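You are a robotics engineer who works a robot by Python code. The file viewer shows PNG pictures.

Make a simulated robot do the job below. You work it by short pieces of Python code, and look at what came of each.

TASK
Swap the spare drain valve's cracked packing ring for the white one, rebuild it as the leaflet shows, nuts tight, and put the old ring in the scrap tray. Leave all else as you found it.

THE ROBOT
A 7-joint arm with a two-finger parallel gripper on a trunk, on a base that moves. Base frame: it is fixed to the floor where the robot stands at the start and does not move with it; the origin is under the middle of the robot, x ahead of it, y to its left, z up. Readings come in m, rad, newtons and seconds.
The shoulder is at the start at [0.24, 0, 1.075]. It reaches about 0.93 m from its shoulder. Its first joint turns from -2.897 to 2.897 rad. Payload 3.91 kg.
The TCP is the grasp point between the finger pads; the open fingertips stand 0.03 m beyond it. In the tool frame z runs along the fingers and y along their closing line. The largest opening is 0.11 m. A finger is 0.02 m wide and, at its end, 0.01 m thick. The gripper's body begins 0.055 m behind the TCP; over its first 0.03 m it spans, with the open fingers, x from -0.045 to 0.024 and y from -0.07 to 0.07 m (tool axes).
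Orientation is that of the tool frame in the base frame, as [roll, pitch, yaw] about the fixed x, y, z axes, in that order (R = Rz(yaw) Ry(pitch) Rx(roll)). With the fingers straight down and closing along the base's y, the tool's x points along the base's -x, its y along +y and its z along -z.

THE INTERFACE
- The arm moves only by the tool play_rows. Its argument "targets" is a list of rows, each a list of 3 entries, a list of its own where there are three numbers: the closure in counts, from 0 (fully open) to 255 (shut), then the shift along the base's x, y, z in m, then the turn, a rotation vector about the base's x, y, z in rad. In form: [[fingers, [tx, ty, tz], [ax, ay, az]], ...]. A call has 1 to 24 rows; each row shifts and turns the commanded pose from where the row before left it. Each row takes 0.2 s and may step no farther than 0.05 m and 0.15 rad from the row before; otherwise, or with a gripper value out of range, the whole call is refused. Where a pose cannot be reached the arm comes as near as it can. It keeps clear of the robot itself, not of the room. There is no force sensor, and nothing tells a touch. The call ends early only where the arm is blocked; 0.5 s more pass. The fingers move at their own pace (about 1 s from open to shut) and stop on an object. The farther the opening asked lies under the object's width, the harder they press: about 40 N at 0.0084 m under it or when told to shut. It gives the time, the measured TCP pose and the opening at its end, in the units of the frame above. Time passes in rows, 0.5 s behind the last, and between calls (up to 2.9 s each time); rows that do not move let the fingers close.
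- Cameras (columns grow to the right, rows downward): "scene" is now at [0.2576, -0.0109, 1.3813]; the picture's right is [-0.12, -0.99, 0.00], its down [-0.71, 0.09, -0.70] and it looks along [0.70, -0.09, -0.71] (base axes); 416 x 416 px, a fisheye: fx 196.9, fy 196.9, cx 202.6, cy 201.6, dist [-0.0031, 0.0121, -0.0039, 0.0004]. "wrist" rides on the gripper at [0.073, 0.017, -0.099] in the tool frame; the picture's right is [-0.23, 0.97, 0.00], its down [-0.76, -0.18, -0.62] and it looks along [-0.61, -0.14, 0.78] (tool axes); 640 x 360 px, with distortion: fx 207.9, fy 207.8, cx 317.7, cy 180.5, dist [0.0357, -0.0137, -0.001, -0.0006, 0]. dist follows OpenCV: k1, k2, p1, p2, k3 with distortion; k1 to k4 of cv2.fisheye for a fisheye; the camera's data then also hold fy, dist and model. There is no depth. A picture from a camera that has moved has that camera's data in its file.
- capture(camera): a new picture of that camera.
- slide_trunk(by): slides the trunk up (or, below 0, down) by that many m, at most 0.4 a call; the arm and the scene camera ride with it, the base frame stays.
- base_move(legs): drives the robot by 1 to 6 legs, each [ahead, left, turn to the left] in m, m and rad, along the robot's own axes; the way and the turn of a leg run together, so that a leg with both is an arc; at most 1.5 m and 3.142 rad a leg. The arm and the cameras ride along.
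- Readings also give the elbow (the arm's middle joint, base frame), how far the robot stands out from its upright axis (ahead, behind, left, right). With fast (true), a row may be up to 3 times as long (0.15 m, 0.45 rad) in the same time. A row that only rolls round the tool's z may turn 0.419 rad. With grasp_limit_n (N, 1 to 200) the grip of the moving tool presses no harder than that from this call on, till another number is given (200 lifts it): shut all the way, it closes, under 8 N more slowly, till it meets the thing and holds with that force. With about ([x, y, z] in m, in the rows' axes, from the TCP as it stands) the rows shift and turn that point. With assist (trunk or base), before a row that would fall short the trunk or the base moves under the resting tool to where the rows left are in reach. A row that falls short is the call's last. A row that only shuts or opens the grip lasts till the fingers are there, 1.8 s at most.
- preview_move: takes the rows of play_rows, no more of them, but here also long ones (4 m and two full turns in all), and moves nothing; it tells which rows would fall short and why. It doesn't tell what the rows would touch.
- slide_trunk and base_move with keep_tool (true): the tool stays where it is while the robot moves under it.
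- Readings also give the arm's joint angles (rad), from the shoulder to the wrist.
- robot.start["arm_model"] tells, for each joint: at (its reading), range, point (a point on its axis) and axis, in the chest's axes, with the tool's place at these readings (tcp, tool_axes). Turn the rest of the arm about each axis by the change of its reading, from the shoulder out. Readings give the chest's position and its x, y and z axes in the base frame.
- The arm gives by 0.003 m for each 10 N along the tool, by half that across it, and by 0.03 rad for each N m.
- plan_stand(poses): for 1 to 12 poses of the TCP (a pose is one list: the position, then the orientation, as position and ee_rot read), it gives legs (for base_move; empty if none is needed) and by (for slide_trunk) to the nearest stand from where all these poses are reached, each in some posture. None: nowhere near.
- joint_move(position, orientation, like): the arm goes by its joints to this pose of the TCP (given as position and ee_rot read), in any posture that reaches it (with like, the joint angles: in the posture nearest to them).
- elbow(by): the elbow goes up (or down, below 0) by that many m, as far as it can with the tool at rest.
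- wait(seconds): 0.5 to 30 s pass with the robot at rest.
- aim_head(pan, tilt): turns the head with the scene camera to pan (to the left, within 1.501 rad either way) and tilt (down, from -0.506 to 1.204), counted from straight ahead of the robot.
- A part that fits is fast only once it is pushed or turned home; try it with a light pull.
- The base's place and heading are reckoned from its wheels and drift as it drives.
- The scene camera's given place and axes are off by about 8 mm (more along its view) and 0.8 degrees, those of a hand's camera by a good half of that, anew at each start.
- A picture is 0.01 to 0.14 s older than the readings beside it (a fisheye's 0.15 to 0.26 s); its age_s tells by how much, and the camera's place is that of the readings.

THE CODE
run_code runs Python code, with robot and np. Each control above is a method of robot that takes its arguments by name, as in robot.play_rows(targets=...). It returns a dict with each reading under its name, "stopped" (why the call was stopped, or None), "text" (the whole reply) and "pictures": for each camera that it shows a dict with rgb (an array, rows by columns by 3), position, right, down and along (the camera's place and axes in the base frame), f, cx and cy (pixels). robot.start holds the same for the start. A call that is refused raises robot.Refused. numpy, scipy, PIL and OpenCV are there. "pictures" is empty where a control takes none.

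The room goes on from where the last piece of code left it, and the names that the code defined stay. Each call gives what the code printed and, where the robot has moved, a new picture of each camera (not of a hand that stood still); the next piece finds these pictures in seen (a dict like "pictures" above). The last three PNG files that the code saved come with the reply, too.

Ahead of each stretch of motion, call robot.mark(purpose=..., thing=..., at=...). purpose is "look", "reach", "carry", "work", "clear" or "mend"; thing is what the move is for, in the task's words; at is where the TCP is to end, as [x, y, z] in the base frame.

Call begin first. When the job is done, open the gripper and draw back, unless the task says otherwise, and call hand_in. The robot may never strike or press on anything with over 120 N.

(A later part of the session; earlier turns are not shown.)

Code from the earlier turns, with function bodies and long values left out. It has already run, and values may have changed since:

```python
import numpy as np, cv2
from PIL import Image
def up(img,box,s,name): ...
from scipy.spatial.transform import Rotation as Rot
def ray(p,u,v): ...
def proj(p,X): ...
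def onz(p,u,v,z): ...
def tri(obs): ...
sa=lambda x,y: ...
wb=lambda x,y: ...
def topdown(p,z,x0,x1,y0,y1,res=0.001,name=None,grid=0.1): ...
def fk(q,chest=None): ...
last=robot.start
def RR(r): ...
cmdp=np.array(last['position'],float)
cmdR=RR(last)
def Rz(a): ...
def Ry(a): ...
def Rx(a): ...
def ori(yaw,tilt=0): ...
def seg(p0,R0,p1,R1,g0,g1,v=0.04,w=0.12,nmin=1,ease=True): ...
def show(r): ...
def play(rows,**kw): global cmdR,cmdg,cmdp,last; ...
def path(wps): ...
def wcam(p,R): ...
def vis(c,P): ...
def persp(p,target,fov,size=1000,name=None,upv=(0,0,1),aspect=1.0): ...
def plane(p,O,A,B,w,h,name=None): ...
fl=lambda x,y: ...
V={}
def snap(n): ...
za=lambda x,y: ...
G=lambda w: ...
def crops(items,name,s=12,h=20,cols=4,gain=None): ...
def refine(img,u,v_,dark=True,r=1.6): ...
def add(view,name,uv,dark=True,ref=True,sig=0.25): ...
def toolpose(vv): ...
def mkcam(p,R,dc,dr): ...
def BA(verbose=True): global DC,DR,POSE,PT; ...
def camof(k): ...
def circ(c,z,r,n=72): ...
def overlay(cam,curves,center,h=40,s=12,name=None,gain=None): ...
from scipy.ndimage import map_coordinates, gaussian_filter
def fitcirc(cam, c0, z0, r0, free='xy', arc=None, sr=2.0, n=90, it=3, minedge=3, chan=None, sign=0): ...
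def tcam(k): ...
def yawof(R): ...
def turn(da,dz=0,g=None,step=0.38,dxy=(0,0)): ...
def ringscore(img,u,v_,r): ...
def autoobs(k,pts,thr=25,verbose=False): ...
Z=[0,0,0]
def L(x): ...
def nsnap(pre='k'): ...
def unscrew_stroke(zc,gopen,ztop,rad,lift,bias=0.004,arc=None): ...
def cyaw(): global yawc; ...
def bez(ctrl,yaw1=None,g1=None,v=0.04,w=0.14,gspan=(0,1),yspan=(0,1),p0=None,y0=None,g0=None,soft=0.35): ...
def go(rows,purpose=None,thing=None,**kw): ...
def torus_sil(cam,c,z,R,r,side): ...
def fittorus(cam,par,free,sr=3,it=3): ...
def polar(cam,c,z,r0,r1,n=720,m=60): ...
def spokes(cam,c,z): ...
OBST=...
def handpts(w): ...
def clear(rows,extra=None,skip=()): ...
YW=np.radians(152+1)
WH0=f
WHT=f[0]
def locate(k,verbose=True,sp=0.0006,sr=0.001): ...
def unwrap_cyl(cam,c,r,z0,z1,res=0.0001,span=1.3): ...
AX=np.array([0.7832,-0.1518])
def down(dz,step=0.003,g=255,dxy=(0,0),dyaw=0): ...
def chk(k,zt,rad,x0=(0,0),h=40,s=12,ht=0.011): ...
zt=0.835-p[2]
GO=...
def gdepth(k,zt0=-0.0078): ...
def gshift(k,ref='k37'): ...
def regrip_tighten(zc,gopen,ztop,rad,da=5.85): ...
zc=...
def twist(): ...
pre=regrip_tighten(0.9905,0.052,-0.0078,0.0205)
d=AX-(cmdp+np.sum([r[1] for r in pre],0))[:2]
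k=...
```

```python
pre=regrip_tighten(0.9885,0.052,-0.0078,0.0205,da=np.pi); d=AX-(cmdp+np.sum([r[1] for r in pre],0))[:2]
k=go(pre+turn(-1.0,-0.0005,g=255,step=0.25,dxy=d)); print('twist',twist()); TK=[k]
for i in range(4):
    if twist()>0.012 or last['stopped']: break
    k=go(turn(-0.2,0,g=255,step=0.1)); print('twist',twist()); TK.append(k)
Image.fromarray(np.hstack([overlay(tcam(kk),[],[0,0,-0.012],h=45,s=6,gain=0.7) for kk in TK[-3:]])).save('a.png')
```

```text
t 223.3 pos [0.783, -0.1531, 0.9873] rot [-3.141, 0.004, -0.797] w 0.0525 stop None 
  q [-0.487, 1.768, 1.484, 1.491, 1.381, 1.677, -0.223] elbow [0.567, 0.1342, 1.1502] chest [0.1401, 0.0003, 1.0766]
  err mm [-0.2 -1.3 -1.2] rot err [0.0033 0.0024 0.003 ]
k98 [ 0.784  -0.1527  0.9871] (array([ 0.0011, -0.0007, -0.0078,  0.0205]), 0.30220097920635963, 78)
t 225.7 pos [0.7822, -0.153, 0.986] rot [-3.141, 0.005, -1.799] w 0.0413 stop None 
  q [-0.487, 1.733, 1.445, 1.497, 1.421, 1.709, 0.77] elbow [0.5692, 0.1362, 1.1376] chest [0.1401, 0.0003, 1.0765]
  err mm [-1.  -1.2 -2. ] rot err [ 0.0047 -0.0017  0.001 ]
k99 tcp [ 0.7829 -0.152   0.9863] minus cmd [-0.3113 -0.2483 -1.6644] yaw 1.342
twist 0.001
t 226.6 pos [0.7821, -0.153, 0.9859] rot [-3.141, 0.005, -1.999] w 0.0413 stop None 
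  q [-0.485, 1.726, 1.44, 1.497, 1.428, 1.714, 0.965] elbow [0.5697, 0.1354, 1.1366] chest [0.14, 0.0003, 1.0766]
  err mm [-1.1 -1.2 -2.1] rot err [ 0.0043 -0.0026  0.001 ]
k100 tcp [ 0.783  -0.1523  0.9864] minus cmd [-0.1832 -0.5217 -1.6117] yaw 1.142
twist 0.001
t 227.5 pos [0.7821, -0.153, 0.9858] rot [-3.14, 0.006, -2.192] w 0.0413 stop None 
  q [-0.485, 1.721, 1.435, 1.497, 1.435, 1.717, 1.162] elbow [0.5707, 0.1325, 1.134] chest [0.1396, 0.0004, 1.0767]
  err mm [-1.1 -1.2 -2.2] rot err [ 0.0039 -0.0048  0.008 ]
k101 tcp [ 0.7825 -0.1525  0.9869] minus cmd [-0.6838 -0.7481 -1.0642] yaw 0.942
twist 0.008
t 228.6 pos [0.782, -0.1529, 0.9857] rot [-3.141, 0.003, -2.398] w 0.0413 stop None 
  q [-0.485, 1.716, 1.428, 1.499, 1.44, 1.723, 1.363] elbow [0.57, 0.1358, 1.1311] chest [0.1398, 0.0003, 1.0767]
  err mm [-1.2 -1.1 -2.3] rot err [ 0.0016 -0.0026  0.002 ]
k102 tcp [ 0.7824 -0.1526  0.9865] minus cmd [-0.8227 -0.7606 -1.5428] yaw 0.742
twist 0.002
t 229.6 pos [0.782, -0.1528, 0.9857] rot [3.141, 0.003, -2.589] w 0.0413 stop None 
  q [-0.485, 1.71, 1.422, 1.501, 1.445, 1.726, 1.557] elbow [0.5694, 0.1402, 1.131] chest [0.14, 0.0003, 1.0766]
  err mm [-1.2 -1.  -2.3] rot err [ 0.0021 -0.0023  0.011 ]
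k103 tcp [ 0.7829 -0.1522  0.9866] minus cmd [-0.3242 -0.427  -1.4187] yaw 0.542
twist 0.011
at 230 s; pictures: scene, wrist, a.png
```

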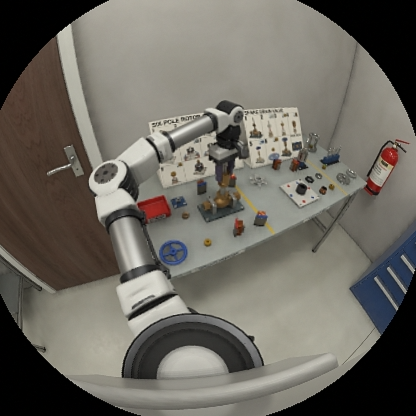

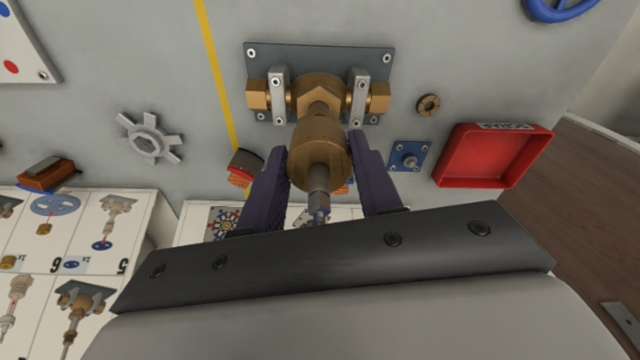

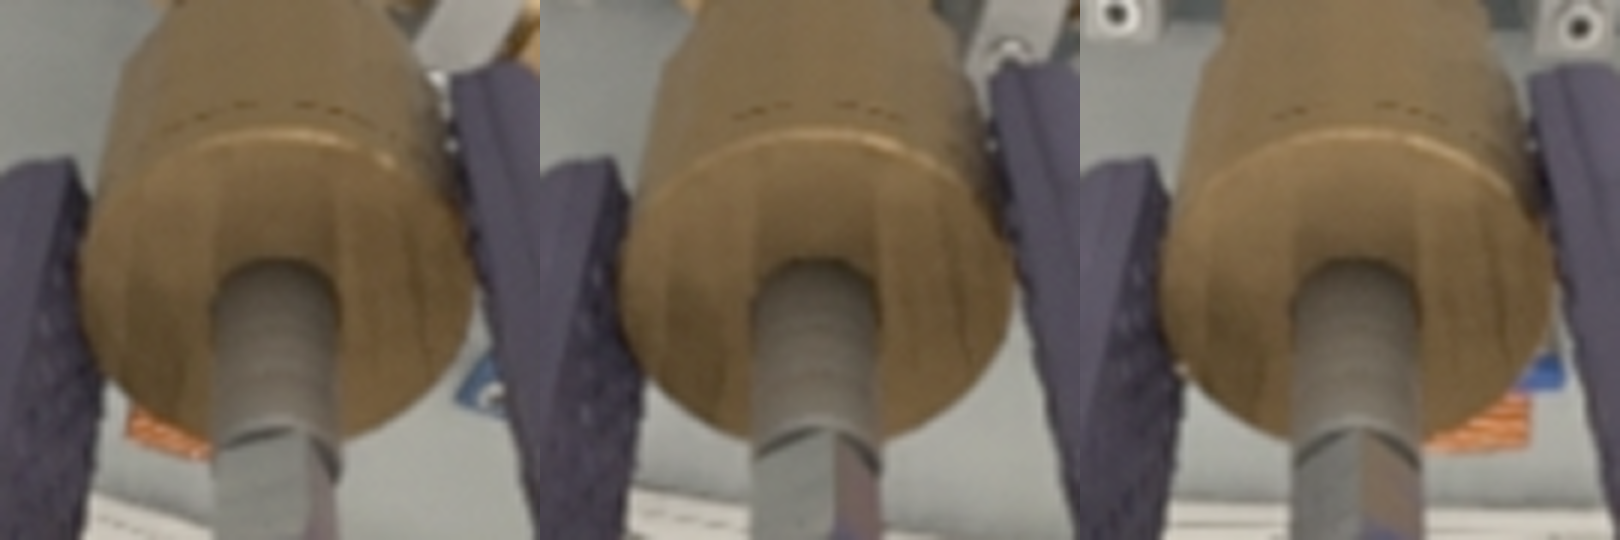

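```python
def side(k,r=0.0204,z0=-0.046,z1=-0.004):
    c=tcam(k); a=np.pi+np.arange(-1.4,1.4,0.002); zs=np.arange(z1,z0,-0.0002)
    A_,Z_=np.meshgrid(a,zs); P=np.c_[r*np.cos(A_.ravel()),r*np.sin(A_.ravel()),Z_.ravel()]
    uv=proj(c,P).astype(np.float32).reshape(A_.shape+(2,)); im=cv2.remap(c['rgb'],uv[...,0],uv[...,1],cv2.INTER_CUBIC).astype(float)
    m=im[40:170,300:1100].mean(); return np.clip((im-m)*3+128,0,255).astype(np.uint8)
Image.fromarray(np.vstack([side(kk) for kk in TK])).save('a.png')
```

```text
at 230 s; pictures: a.png
```

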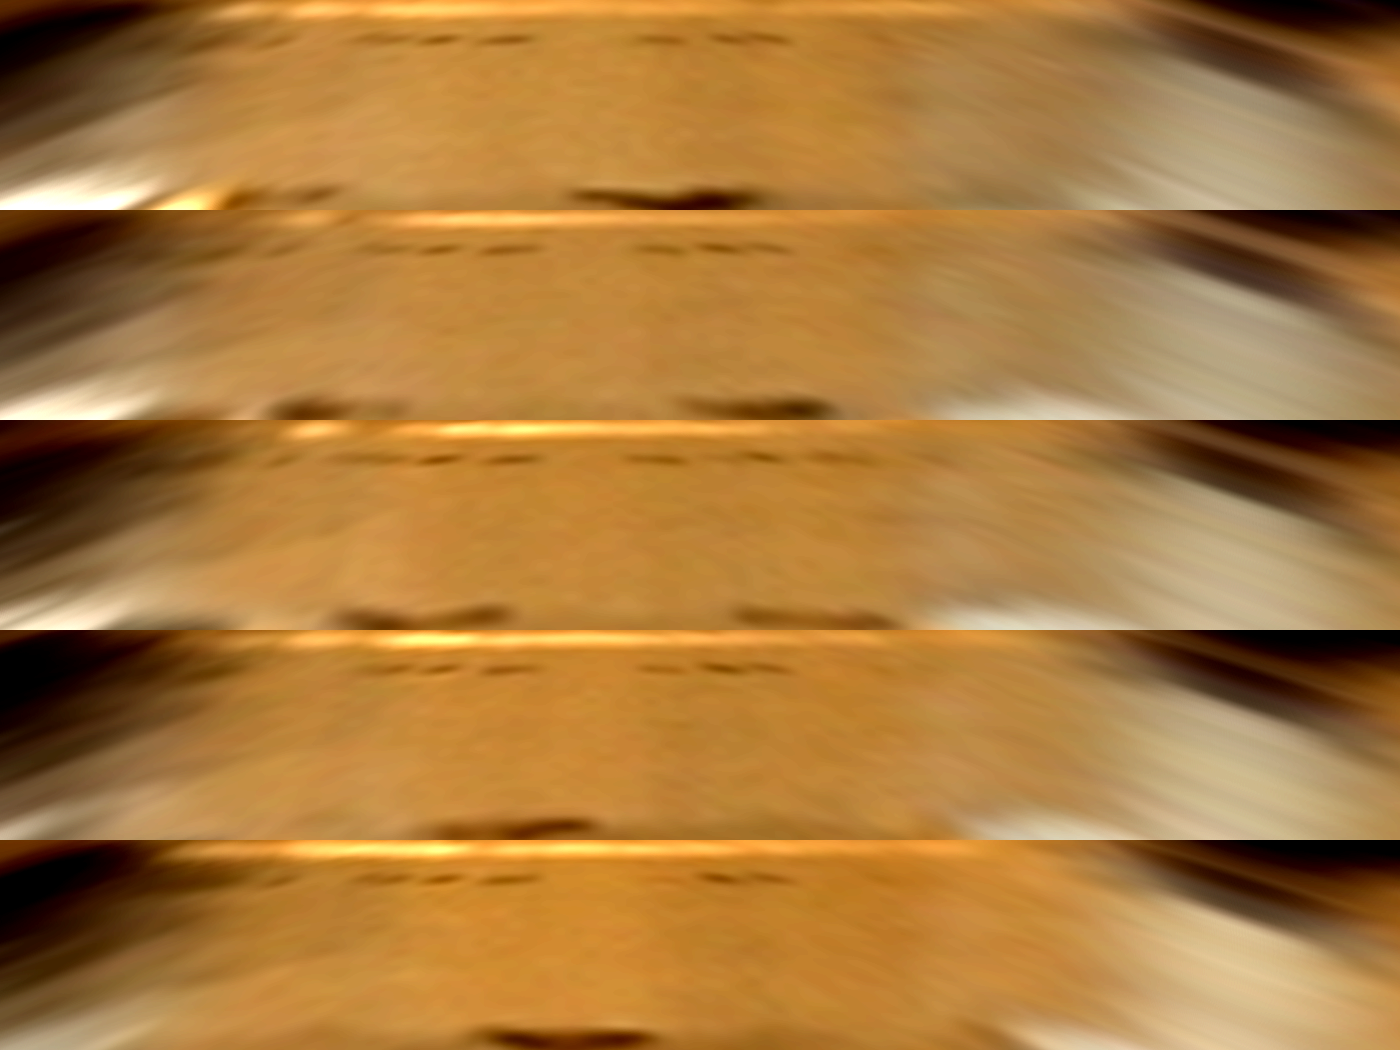

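```python
for i in range(3):
    k=go(turn(-0.2,0,g=255,step=0.1)); print('twist',twist()); TK.append(k)
    if twist()>0.02 or last['stopped']: break
Image.fromarray(np.vstack([side(kk) for kk in TK[-4:]])).save('a.png')
```

```text
t 230.4 pos [0.7819, -0.1527, 0.9856] rot [-3.141, 0.005, -2.791] w 0.0413 stop None 
  q [-0.487, 1.705, 1.417, 1.503, 1.45, 1.731, 1.756] elbow [0.5701, 0.1392, 1.1311] chest [0.1401, 0.0003, 1.0765]
  err mm [-1.3 -0.9 -2.4] rot err [ 0.0011 -0.0049  0.009 ]
k104 tcp [ 0.7826 -0.1522  0.9862] minus cmd [-0.5672 -0.4132 -1.7975] yaw 0.342
twist 0.009
t 231.4 pos [0.7819, -0.1526, 0.9856] rot [3.142, 0.004, -2.995] w 0.0413 stop None 
  q [-0.487, 1.7, 1.412, 1.503, 1.454, 1.735, 1.958] elbow [0.5659, 0.1354, 1.1277] chest [0.1401, 0.0003, 1.0766]
  err mm [-1.3 -0.8 -2.4] rot err [ 0.0002 -0.004   0.005 ]
k105 tcp [ 0.7823 -0.1521  0.9855] minus cmd [-0.9219 -0.3444 -2.4976] yaw 0.142
twist 0.005
t 232.3 pos [0.7814, -0.1517, 0.9862] rot [-3.14, 0.002, 3.091] w 0.0417 stop None 
  q [-0.487, 1.696, 1.407, 1.506, 1.459, 1.738, 2.152] elbow [0.5715, 0.1352, 1.1234] chest [0.1401, 0.0003, 1.0766]
  err mm [-1.8  0.1 -1.8] rot err [-0.0017 -0.0019  0.0078]
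k106 tcp [ 0.7816 -0.1523  0.9866] minus cmd [-1.5554 -0.4622 -1.3551] yaw -0.058
twist 0.0078
at 232 s; pictures: scene, wrist, a.png
```

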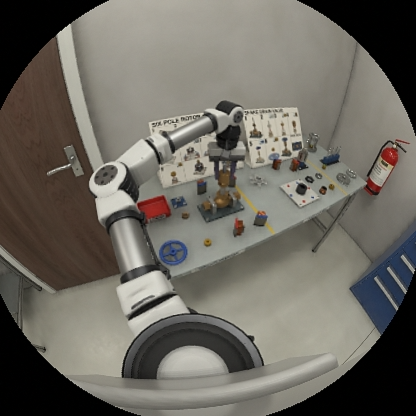

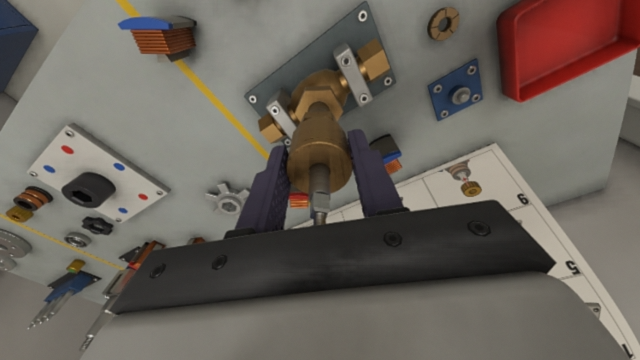

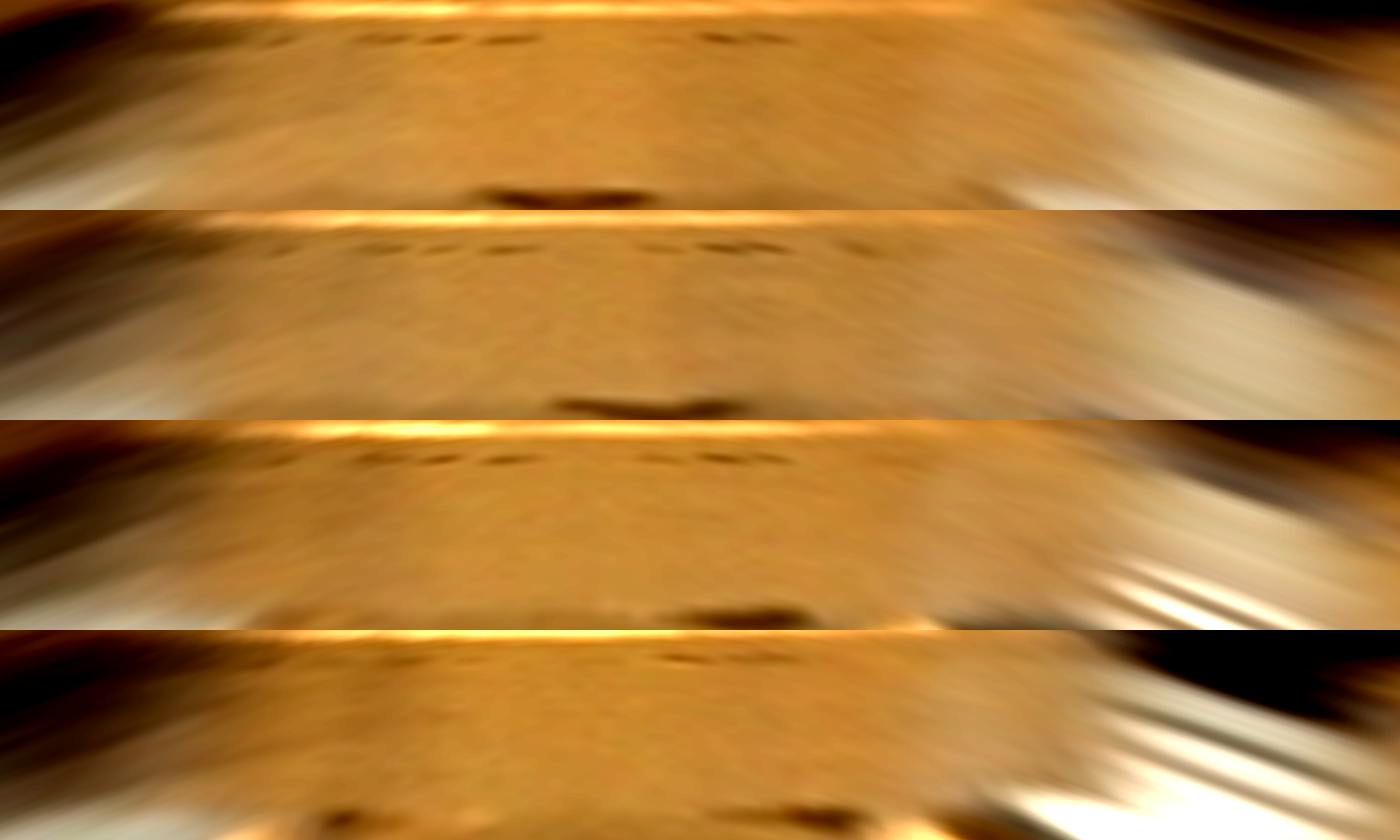

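```python
k=go(turn(-0.25,0,g=255,step=0.1)); print('twist',twist()); TK.append(k)
for kk in TK[-4:]: print(kk,V[kk]['gw'],fitcirc(tcam(kk),(0,0),-0.0068,0.0205,'xy',sr=3,arc=[(-100,100)])[0],gshift(kk))
Image.fromarray(np.vstack([side(kk) for kk in TK[-3:]])).save('a.png')
Image.fromarray(np.hstack([overlay(tcam(kk),[],[0,0,-0.012],h=50,s=6,gain=0.7) for kk in TK[-3:]])).save('b.png')
```

```text
t 233.4 pos [0.7824, -0.1519, 0.9872] rot [3.141, 0.003, 2.847] w 0.0416 stop None 
  q [-0.483, 1.686, 1.391, 1.503, 1.47, 1.756, 2.398] elbow [0.5711, 0.1369, 1.1214] chest [0.1395, -0.0003, 1.0729]
  err mm [-0.8 -0.1 -0.8] rot err [-0.0003 -0.003   0.0138]
k107 tcp [ 0.7824 -0.1517  0.9864] minus cmd [-0.8032  0.0842 -1.5581] yaw -0.308
twist 0.0138
k104 0.0413 [ 0.0001  0.0002 -0.0068  0.0205] (np.float64(-0.6), np.float64(0.87))
k105 0.0413 [ 0.0001  0.0001 -0.0068  0.0205] (np.float64(-0.45), np.float64(0.97))
k106 0.0417 [ 0.001   0.0001 -0.0068  0.0205] (np.float64(-0.5), np.float64(0.96))
k107 0.0416 [ 0.0005 -0.     -0.0068  0.0205] (np.float64(-0.35), np.float64(0.97))
at 233 s; pictures: scene, wrist, a.png, b.png
```

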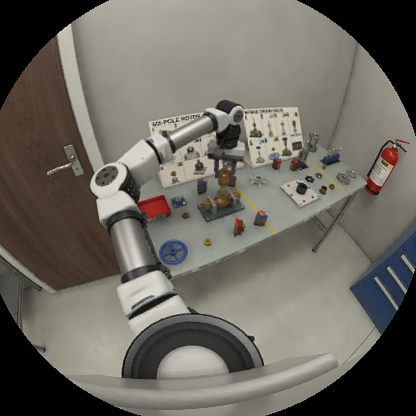

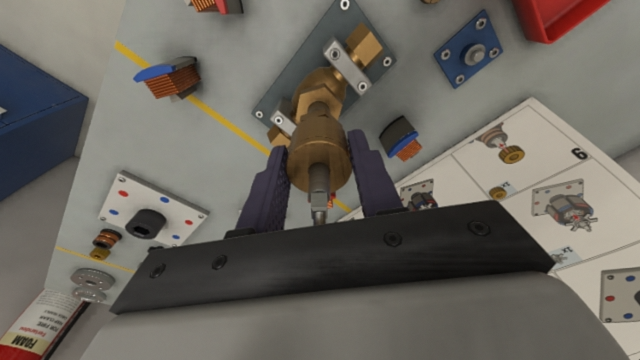

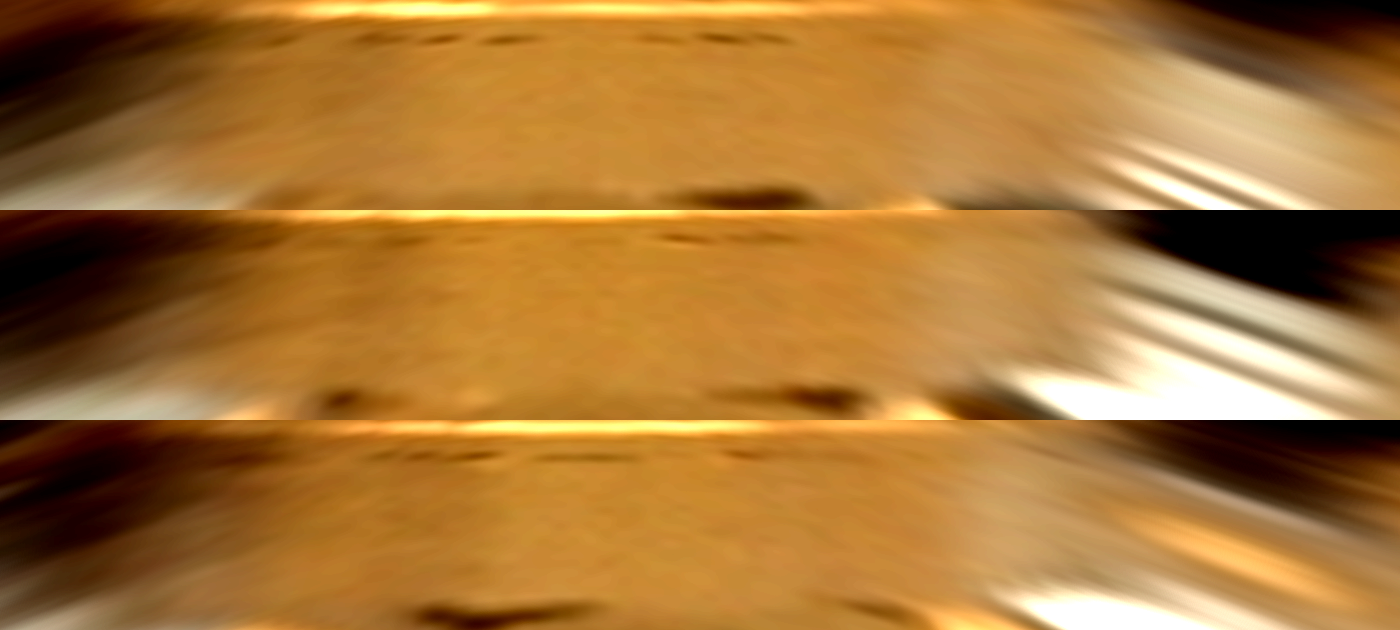

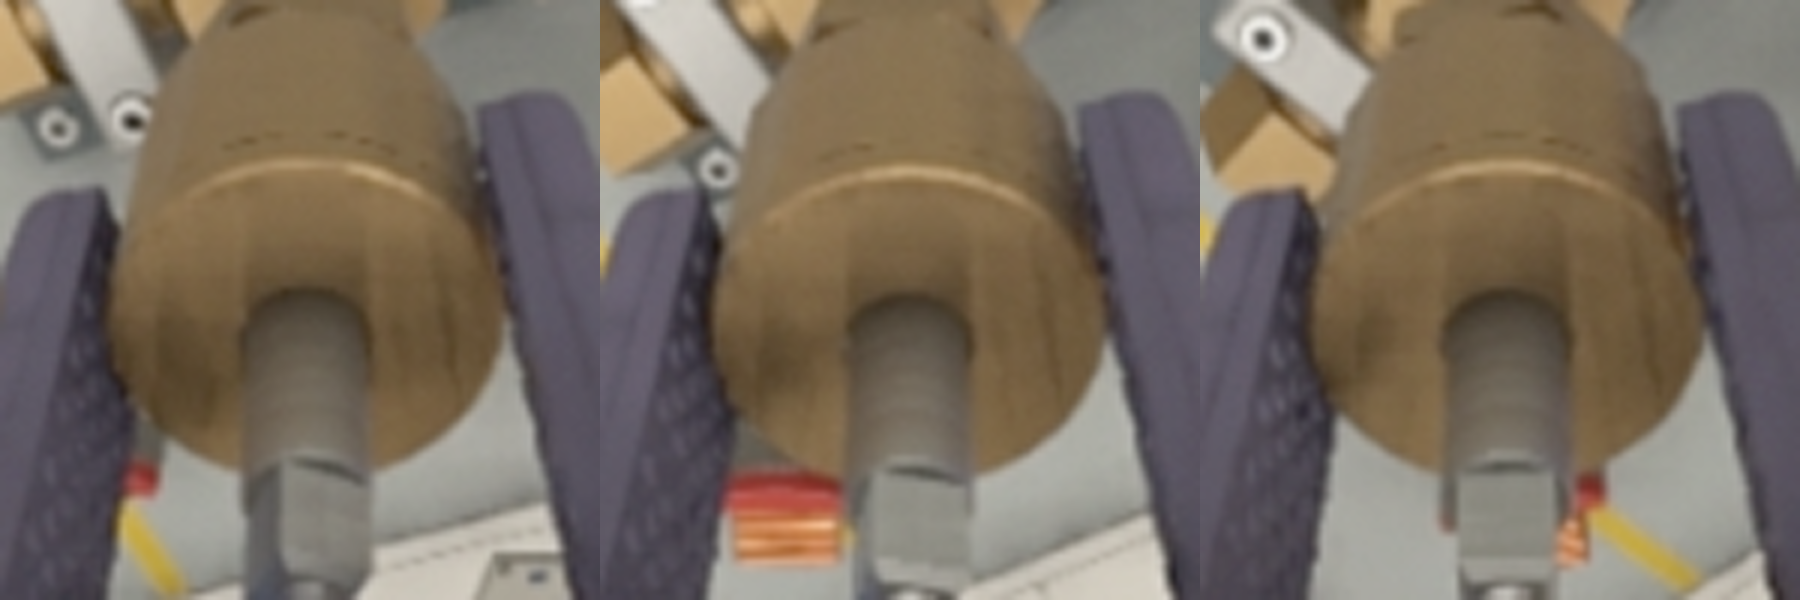

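```python
k=go(turn(-0.49,0,g=255,step=0.15)); print('twist',twist()); TK.append(k)
print(V[k]['gw'],fitcirc(tcam(k),(0,0),-0.0068,0.0205,'xy',sr=3,arc=[(-100,100)])[0],gshift(k))
Image.fromarray(np.vstack([side(kk) for kk in TK[-3:]+['k97','k37']])).save('a.png')
Image.fromarray(np.hstack([overlay(tcam(kk),[],[0,0,-0.012],h=60,s=7,gain=0.7) for kk in ('k37',k)])).save('b.png')
```

```text
t 234.8 pos [0.7828, -0.1499, 0.9858] rot [3.14, 0.002, 2.349] w 0.0416 stop None 
  q [-0.478, 1.677, 1.382, 1.494, 1.478, 1.765, 2.899] elbow [0.5739, 0.1346, 1.1182] chest [0.1395, -0.0003, 1.0729]
  err mm [-0.4  1.9 -2.2] rot err [-0.0003 -0.0025  0.0058]
k108 tcp [ 0.7837 -0.1514  0.9864] minus cmd [ 0.4752  0.3843 -1.5899] yaw -0.798
twist 0.0058
0.0416 [-0.0007  0.0001 -0.0068  0.0205] (np.float64(-0.2), np.float64(1.0))
at 235 s; pictures: scene, wrist, a.png, b.png
```

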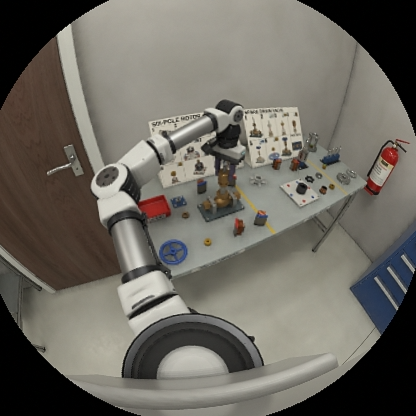

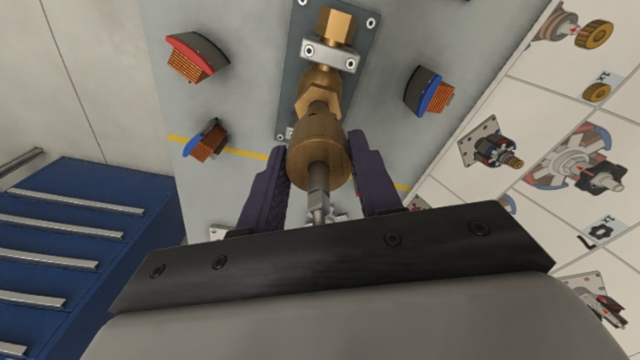

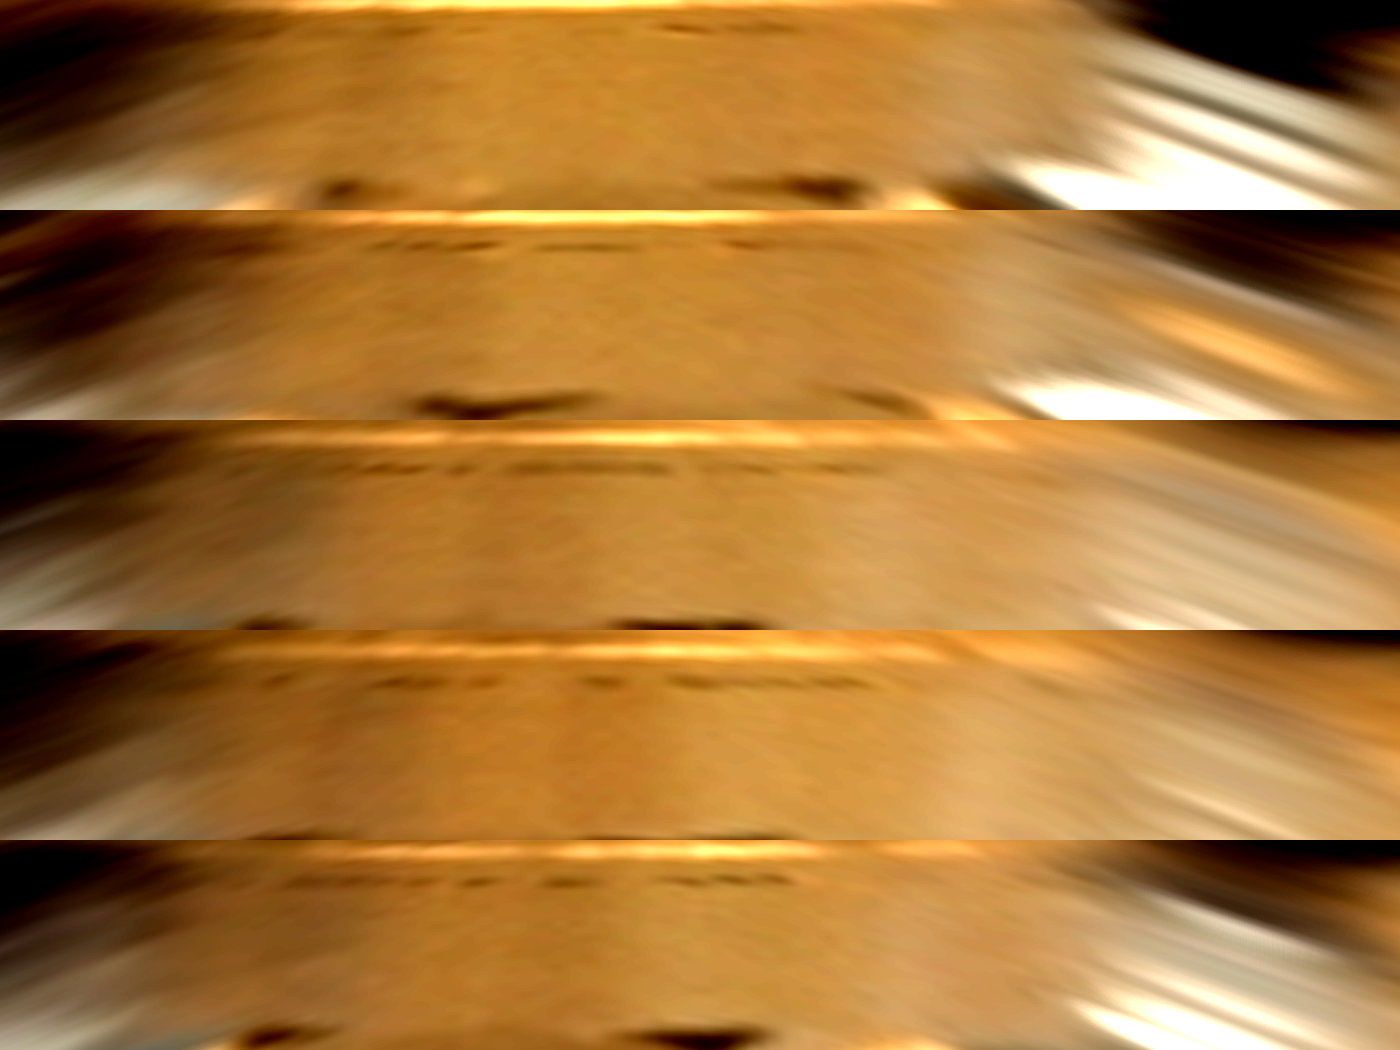

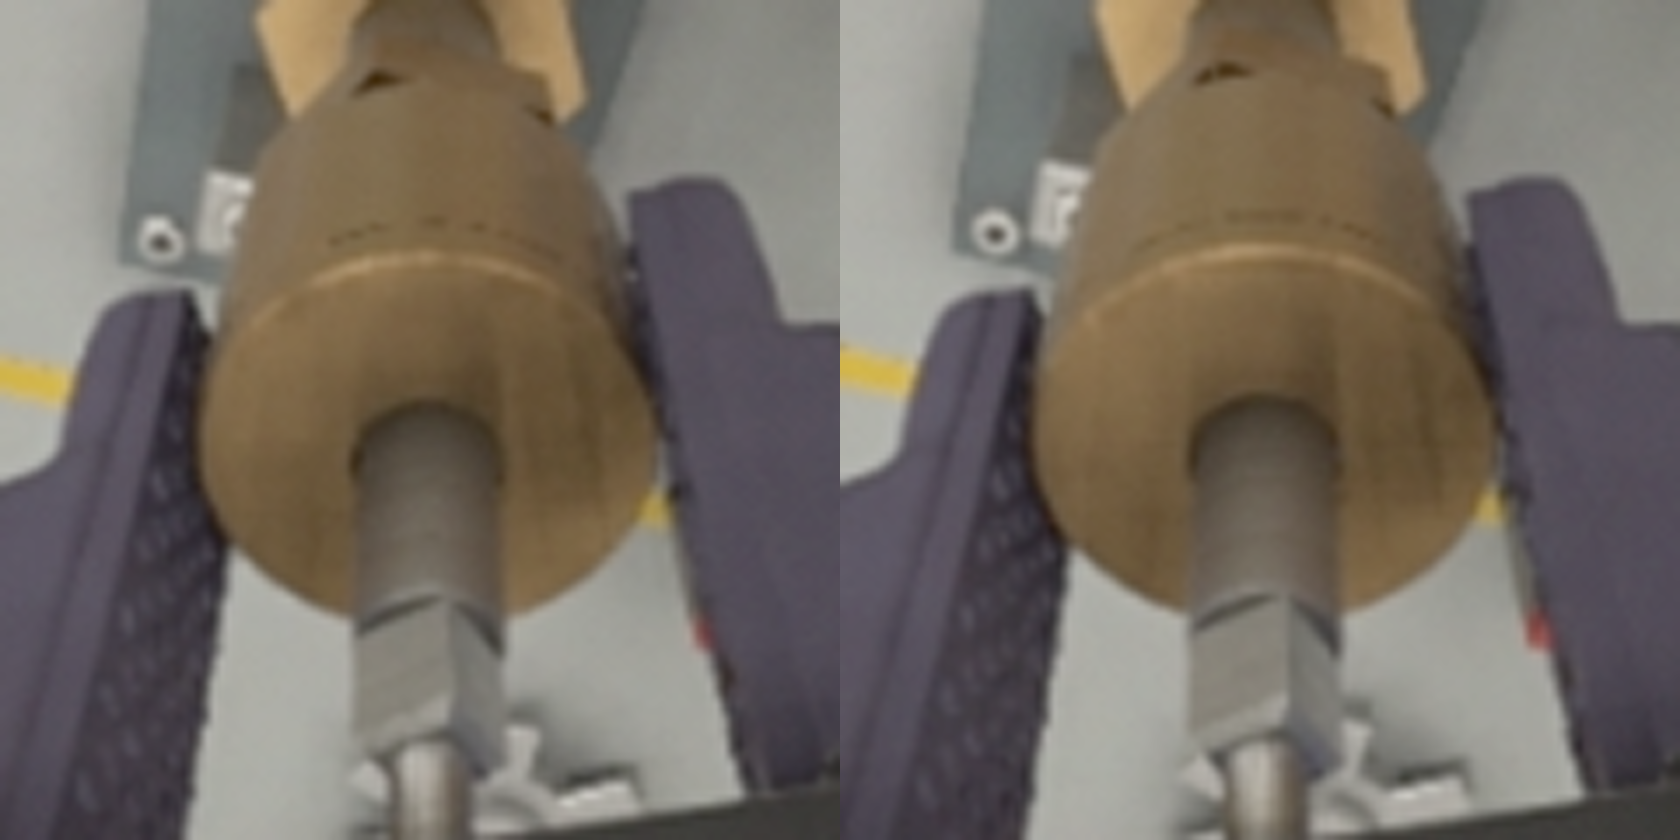

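```python
robot.mark(purpose='clear',thing='gland nut',at=L(cmdp))
play([[G(0.056),Z,Z]])
OBST['gland']=(AX,0.0205,0.8,0.981)
YT=YW-np.pi/2
rows=bez([(*(AX+[-0.012,0.012]),1.06),(0.68,-0.045,1.09),(*WHT[:2],1.0),(*WHT[:2],0.855)],yaw1=YT,yspan=(0.2,0.95),g1=0,gspan=(0.0,0.6),soft=0.25)
cl=clear(rows)
if min(cl.values())>0.004:
    k=go(rows,'reach','handwheel'); p,R=toolpose(V[k]); c=tcam(k)
    f=fittorus(c,[0,0,0.8058-p[2],0.042,0.006],'xyz',sr=5); print(f,spokes(c,f[0][:2],f[0][2])); print(fittorus(c,[0,0,0.8058-p[2],0.042,0.006],'xy',sr=5))
```

```text
t 235.3 pos [0.7827, -0.1502, 0.9858] rot [3.14, 0.002, 2.341] w 0.056 stop None 
  q [-0.478, 1.677, 1.382, 1.496, 1.478, 1.765, 2.906] elbow [0.5739, 0.1346, 1.1182] chest [0.1395, -0.0004, 1.0729]
  err mm [-0.5  1.6 -2.2] rot err [-0.0003 -0.0025 -0.0022]
20 rows; clearance {'stem': 0.0116, 'gland': 0.0088, 'body': 0.0706, 'pole1': 0.1123, 'pole2': 0.1163, 'nut': 0.0749, 'wheelT': 0.0148, 'tray': 0.109, 'stand': 0.1532, 'tc0': 0.0977, 'tc1': 0.1199, 'tc2': 0.1423, 'tc3': 0.166, 'tc4': 0.1859, 'tc5': 0.102, 'tc6': 0.1126, 'tc7': 0.1214, 'tc8': 0.1349, 'pipe': 0.0993, 'oldT': 0.0869}
t 239.7 pos [0.5978, 0.0429, 0.8529] rot [3.138, 0.001, -2.043] w 0.1099 stop None 
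  q [-1.255, 1.662, 1.67, 2.288, 1.566, 1.438, 1.012] elbow [0.3837, 0.3274, 1.1077] chest [0.1398, -0.0004, 1.0769]
  err mm [-2.8449 -1.5735 -2.1   ] rot err [ 0.0025  0.0027 -0.001 ]
k109 tcp [0.598  0.0428 0.8532] minus cmd [-2.6217 -1.711  -1.751 ] yaw 1.1
(array([ 0.0016, -0.0002, -0.0479,  0.042 ,  0.006 ]), 0.19866112877013203, 208) [(np.float64(44.8), np.float64(44.8), np.float64(15.7)), (np.float64(134.8), np.float64(44.8), np.float64(16.4)), (np.float64(227.0), np.float64(47.0), np.float64(18.3)), (np.float64(317.0), np.float64(47.0), np.float64(16.8))]
(array([ 0.0014, -0.0002, -0.0474,  0.042 ,  0.006 ]), 0.2827224293075249, 207)
at 240 s; pictures: scene, wrist
```

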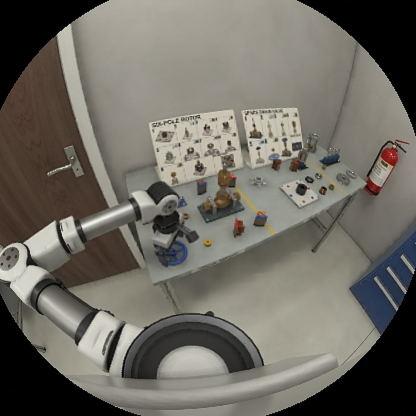

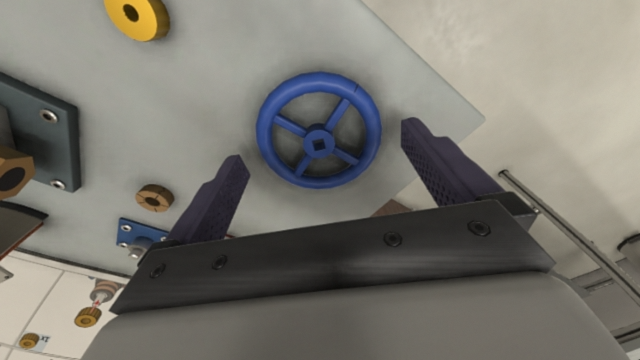

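```python
k=go(bez([cmdp*[1,1,0]+[-0.0005,0.0003,0.8318]],v=0.012)+[[255,Z,Z]],'reach','handwheel'); p,R=toolpose(V[k]); c=tcam(k)
f=fittorus(c,[0,0,0.8058-p[2],0.042,0.006],'xyz',sr=5); print(f,spokes(c,f[0][:2],f[0][2])); WH1=f[0]
print(fittorus(tcam('k32'),WH0,'xyz',sr=3),spokes(tcam('k32'),WH0[:2],WH0[2]))
overlay(c,[torus_sil(c,WH1[:2],*WH1[2:],1),circ(WH1,WH1[2]+0.006,0.012)],WH1[:3],h=85,s=6,gain=0.7,name='a.png');
```

```text
t 241.8 pos [0.5991, 0.0445, 0.8299] rot [3.14, 0.001, -2.043] w 0.0953 stop None 
  q [-1.251, 1.635, 1.73, 2.279, 1.625, 1.408, 1.016] elbow [0.3857, 0.3287, 1.0937] chest [0.1397, -0.0004, 1.0769]
  err mm [-1.0449 -0.2735 -1.9   ] rot err [ 0.0016  0.001  -0.001 ]
k110 tcp [0.599  0.0449 0.8304] minus cmd [-1.1546  0.1334 -1.3674] yaw 1.1
(array([-0.0006,  0.    , -0.0246,  0.042 ,  0.006 ]), 0.2189632032005862, 214) [(np.float64(44.7), np.float64(44.7), np.float64(16.1)), (np.float64(134.6), np.float64(44.6), np.float64(16.7)), (np.float64(227.1), np.float64(47.1), np.float64(19.1)), (np.float64(317.1), np.float64(47.1), np.float64(16.2))]
(array([-0.0018,  0.0002, -0.0241,  0.042 ,  0.006 ]), 0.19825490909976223, 220) [(np.float64(46.0), np.float64(46.0), np.float64(14.0)), (np.float64(135.1), np.float64(45.1), np.float64(14.2)), (np.float64(226.1), np.float64(46.1), np.float64(16.9)), (np.float64(316.2), np.float64(46.2), np.float64(11.9))]
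at 242 s; pictures: scene, wrist, a.png
```

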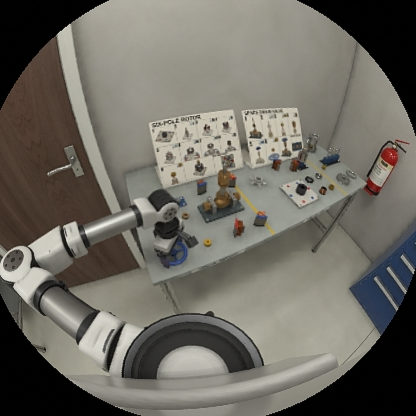

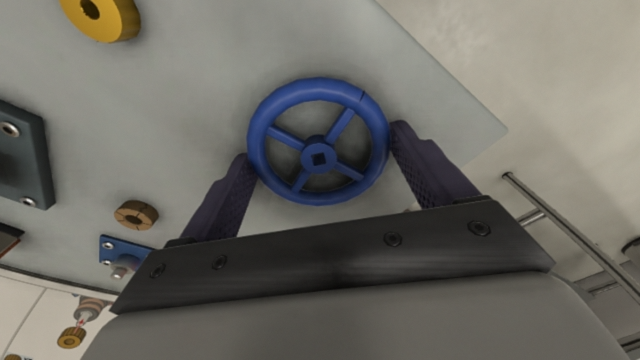

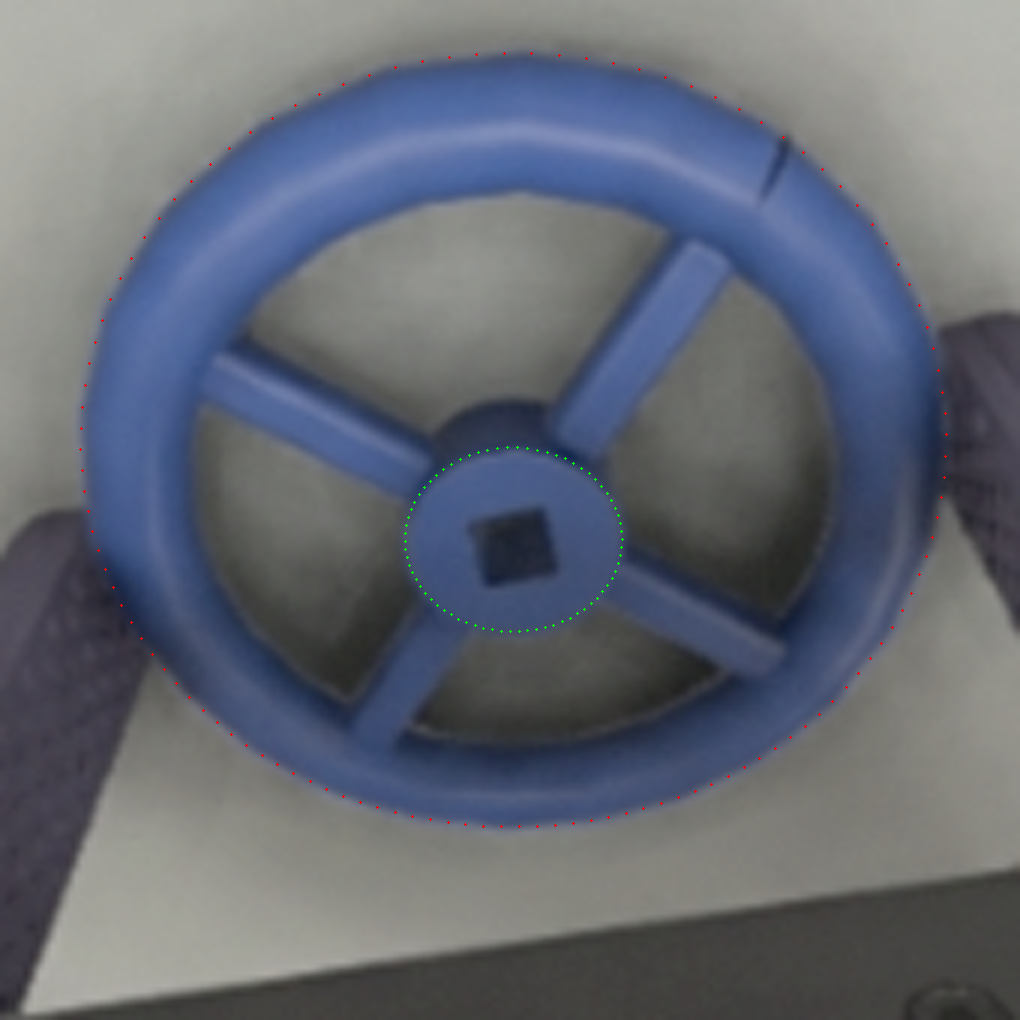

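```python
YP=np.radians(16.7-45.9+180)+0.004
off=(Rz(YP)@np.r_[WH1[:2],0])[:2]; T=AX-off; print(T)
rows=bez([(*WHT[:2],1.07),(0.66,-0.02,1.15),(*T,1.13),(*T,1.071)],yaw1=YP,yspan=(0.06,0.9),soft=0.2)
cl=clear(rows,extra=np.vstack([circ((0,0),0.031,r_,16) for r_ in(0.048,0.03,0.012)]),skip=('wheelT',))
if min(cl.values())>0.005:
    k=go(rows,'carry','handwheel'); del OBST['wheelT']; c=tcam(k)
    f=fittorus(c,WH1,'xyz',sr=3); print(f,spokes(c,f[0][:2],f[0][2])); WH1=f[0]
    print('hub',fitcirc(c,WH1,WH1[2]+0.006,0.012,'xy',sr=2))
    chk(k,WH1[2]+0.006,0.012,WH1,ht=0.012,h=45,s=11)
```

```text
[ 0.7827 -0.1515]
15 rows; clearance {'stem': 0.0081, 'gland': 0.059, 'body': 0.1446, 'pole1': 0.1517, 'pole2': 0.1872, 'nut': 0.063, 'tray': 0.0997, 'stand': 0.1578, 'tc0': 0.0994, 'tc1': 0.1177, 'tc2': 0.1374, 'tc3': 0.159, 'tc4': 0.1791, 'tc5': 0.096, 'tc6': 0.1005, 'tc7': 0.1102, 'tc8': 0.1217, 'pipe': 0.1153, 'oldT': 0.0882}
t 245.3 pos [0.783, -0.1522, 1.0694] rot [3.139, -0.002, -0.502] w 0.0953 stop None 
  q [-0.473, 1.97, 1.51, 1.391, 1.185, 1.693, -0.452] elbow [0.5488, 0.1163, 1.2188] chest [0.1406, 0.0003, 1.0734]
  err mm [ 0.2952 -0.7254 -1.6   ] rot err [-0.0032 -0.0005  0.0036]
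k111 tcp [ 0.783  -0.1526  1.0701] minus cmd [ 0.279  -1.1328 -0.9345] yaw 2.636
(array([-0.0006,  0.0002, -0.024 ,  0.042 ,  0.006 ]), 0.20051670819127237, 220) [(np.float64(45.7), np.float64(45.7), np.float64(14.0)), (np.float64(135.3), np.float64(45.3), np.float64(14.1)), (np.float64(226.4), np.float64(46.4), np.float64(16.4)), (np.float64(315.7), np.float64(45.7), np.float64(11.4))]
hub (array([-0.0004,  0.0001, -0.018 ,  0.012 ]), 0.20523093301508782, 86)
k111 ['s2', 's4', 'c3', 'c4', 'b1', 'b3'] pose [ 0.7827 -0.1527  1.0703] shift mm [-0.3298 -0.0936  0.2433] rms px 0.09
lag mm -0.7 axis in hand [-0.     -0.0011 -0.018 ]
at 245 s; pictures: scene, wrist, a.png
```

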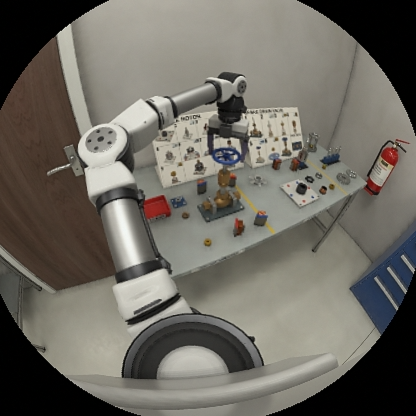

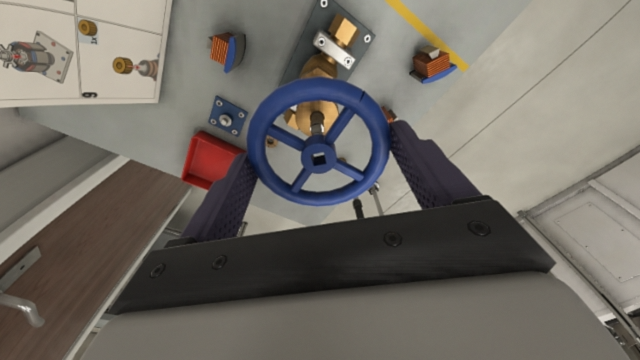

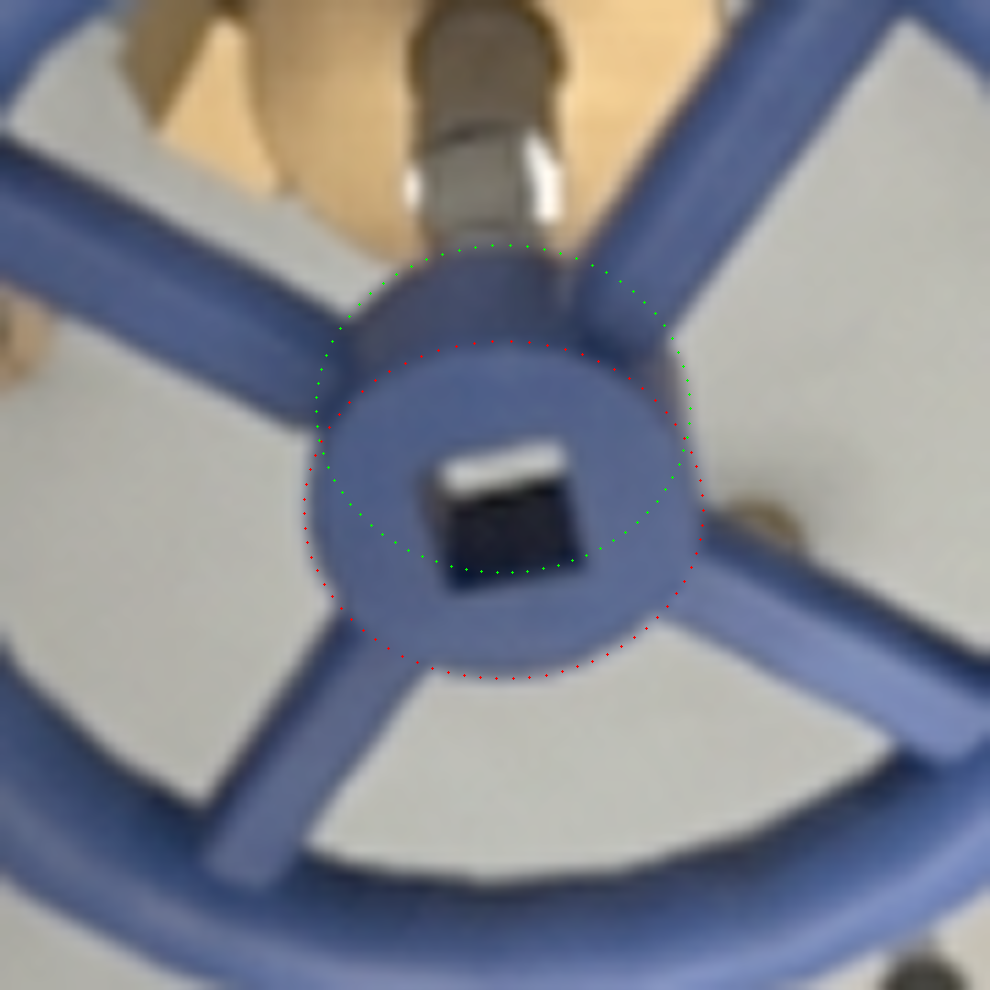

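```python
WC=np.array([-0.0004,0.00015]); zh=WH1[2]+0.006
k=go([[255,[0.0001,0.0005,-0.003],Z]]+down(0.017,step=0.0045),'carry','handwheel'); lag=chk(k,zh,0.012,WC,ht=0.012,h=35,s=14)
print(fittorus(tcam(k),WH1,'xyz',sr=3))
```

```text
t 246.8 pos [0.7824, -0.1502, 1.0488] rot [3.139, -0.002, -0.504] w 0.0953 stop None 
  q [-0.485, 1.946, 1.527, 1.426, 1.203, 1.662, -0.463] elbow [0.5523, 0.1233, 1.208] chest [0.1407, 0.0003, 1.0734]
  err mm [-0.4048  0.7746 -2.2   ] rot err [-0.0032 -0.0005  0.0016]
k112 tcp [ 0.7824 -0.1506  1.0493] minus cmd [-0.4454  0.3701 -1.6681] yaw 2.636
k112 ['s2', 'c3', 'c4', 'b1', 'b2', 'b3'] pose [ 0.7826 -0.1509  1.0494] shift mm [ 0.2211 -0.3202  0.0697] rms px 0.13
lag mm -1.6 axis in hand [-0.0009  0.0004 -0.018 ]
(array([-0.0006,  0.0002, -0.024 ,  0.042 ,  0.006 ]), 0.20472158358351272, 216)
at 247 s; pictures: scene, wrist, a.png
```

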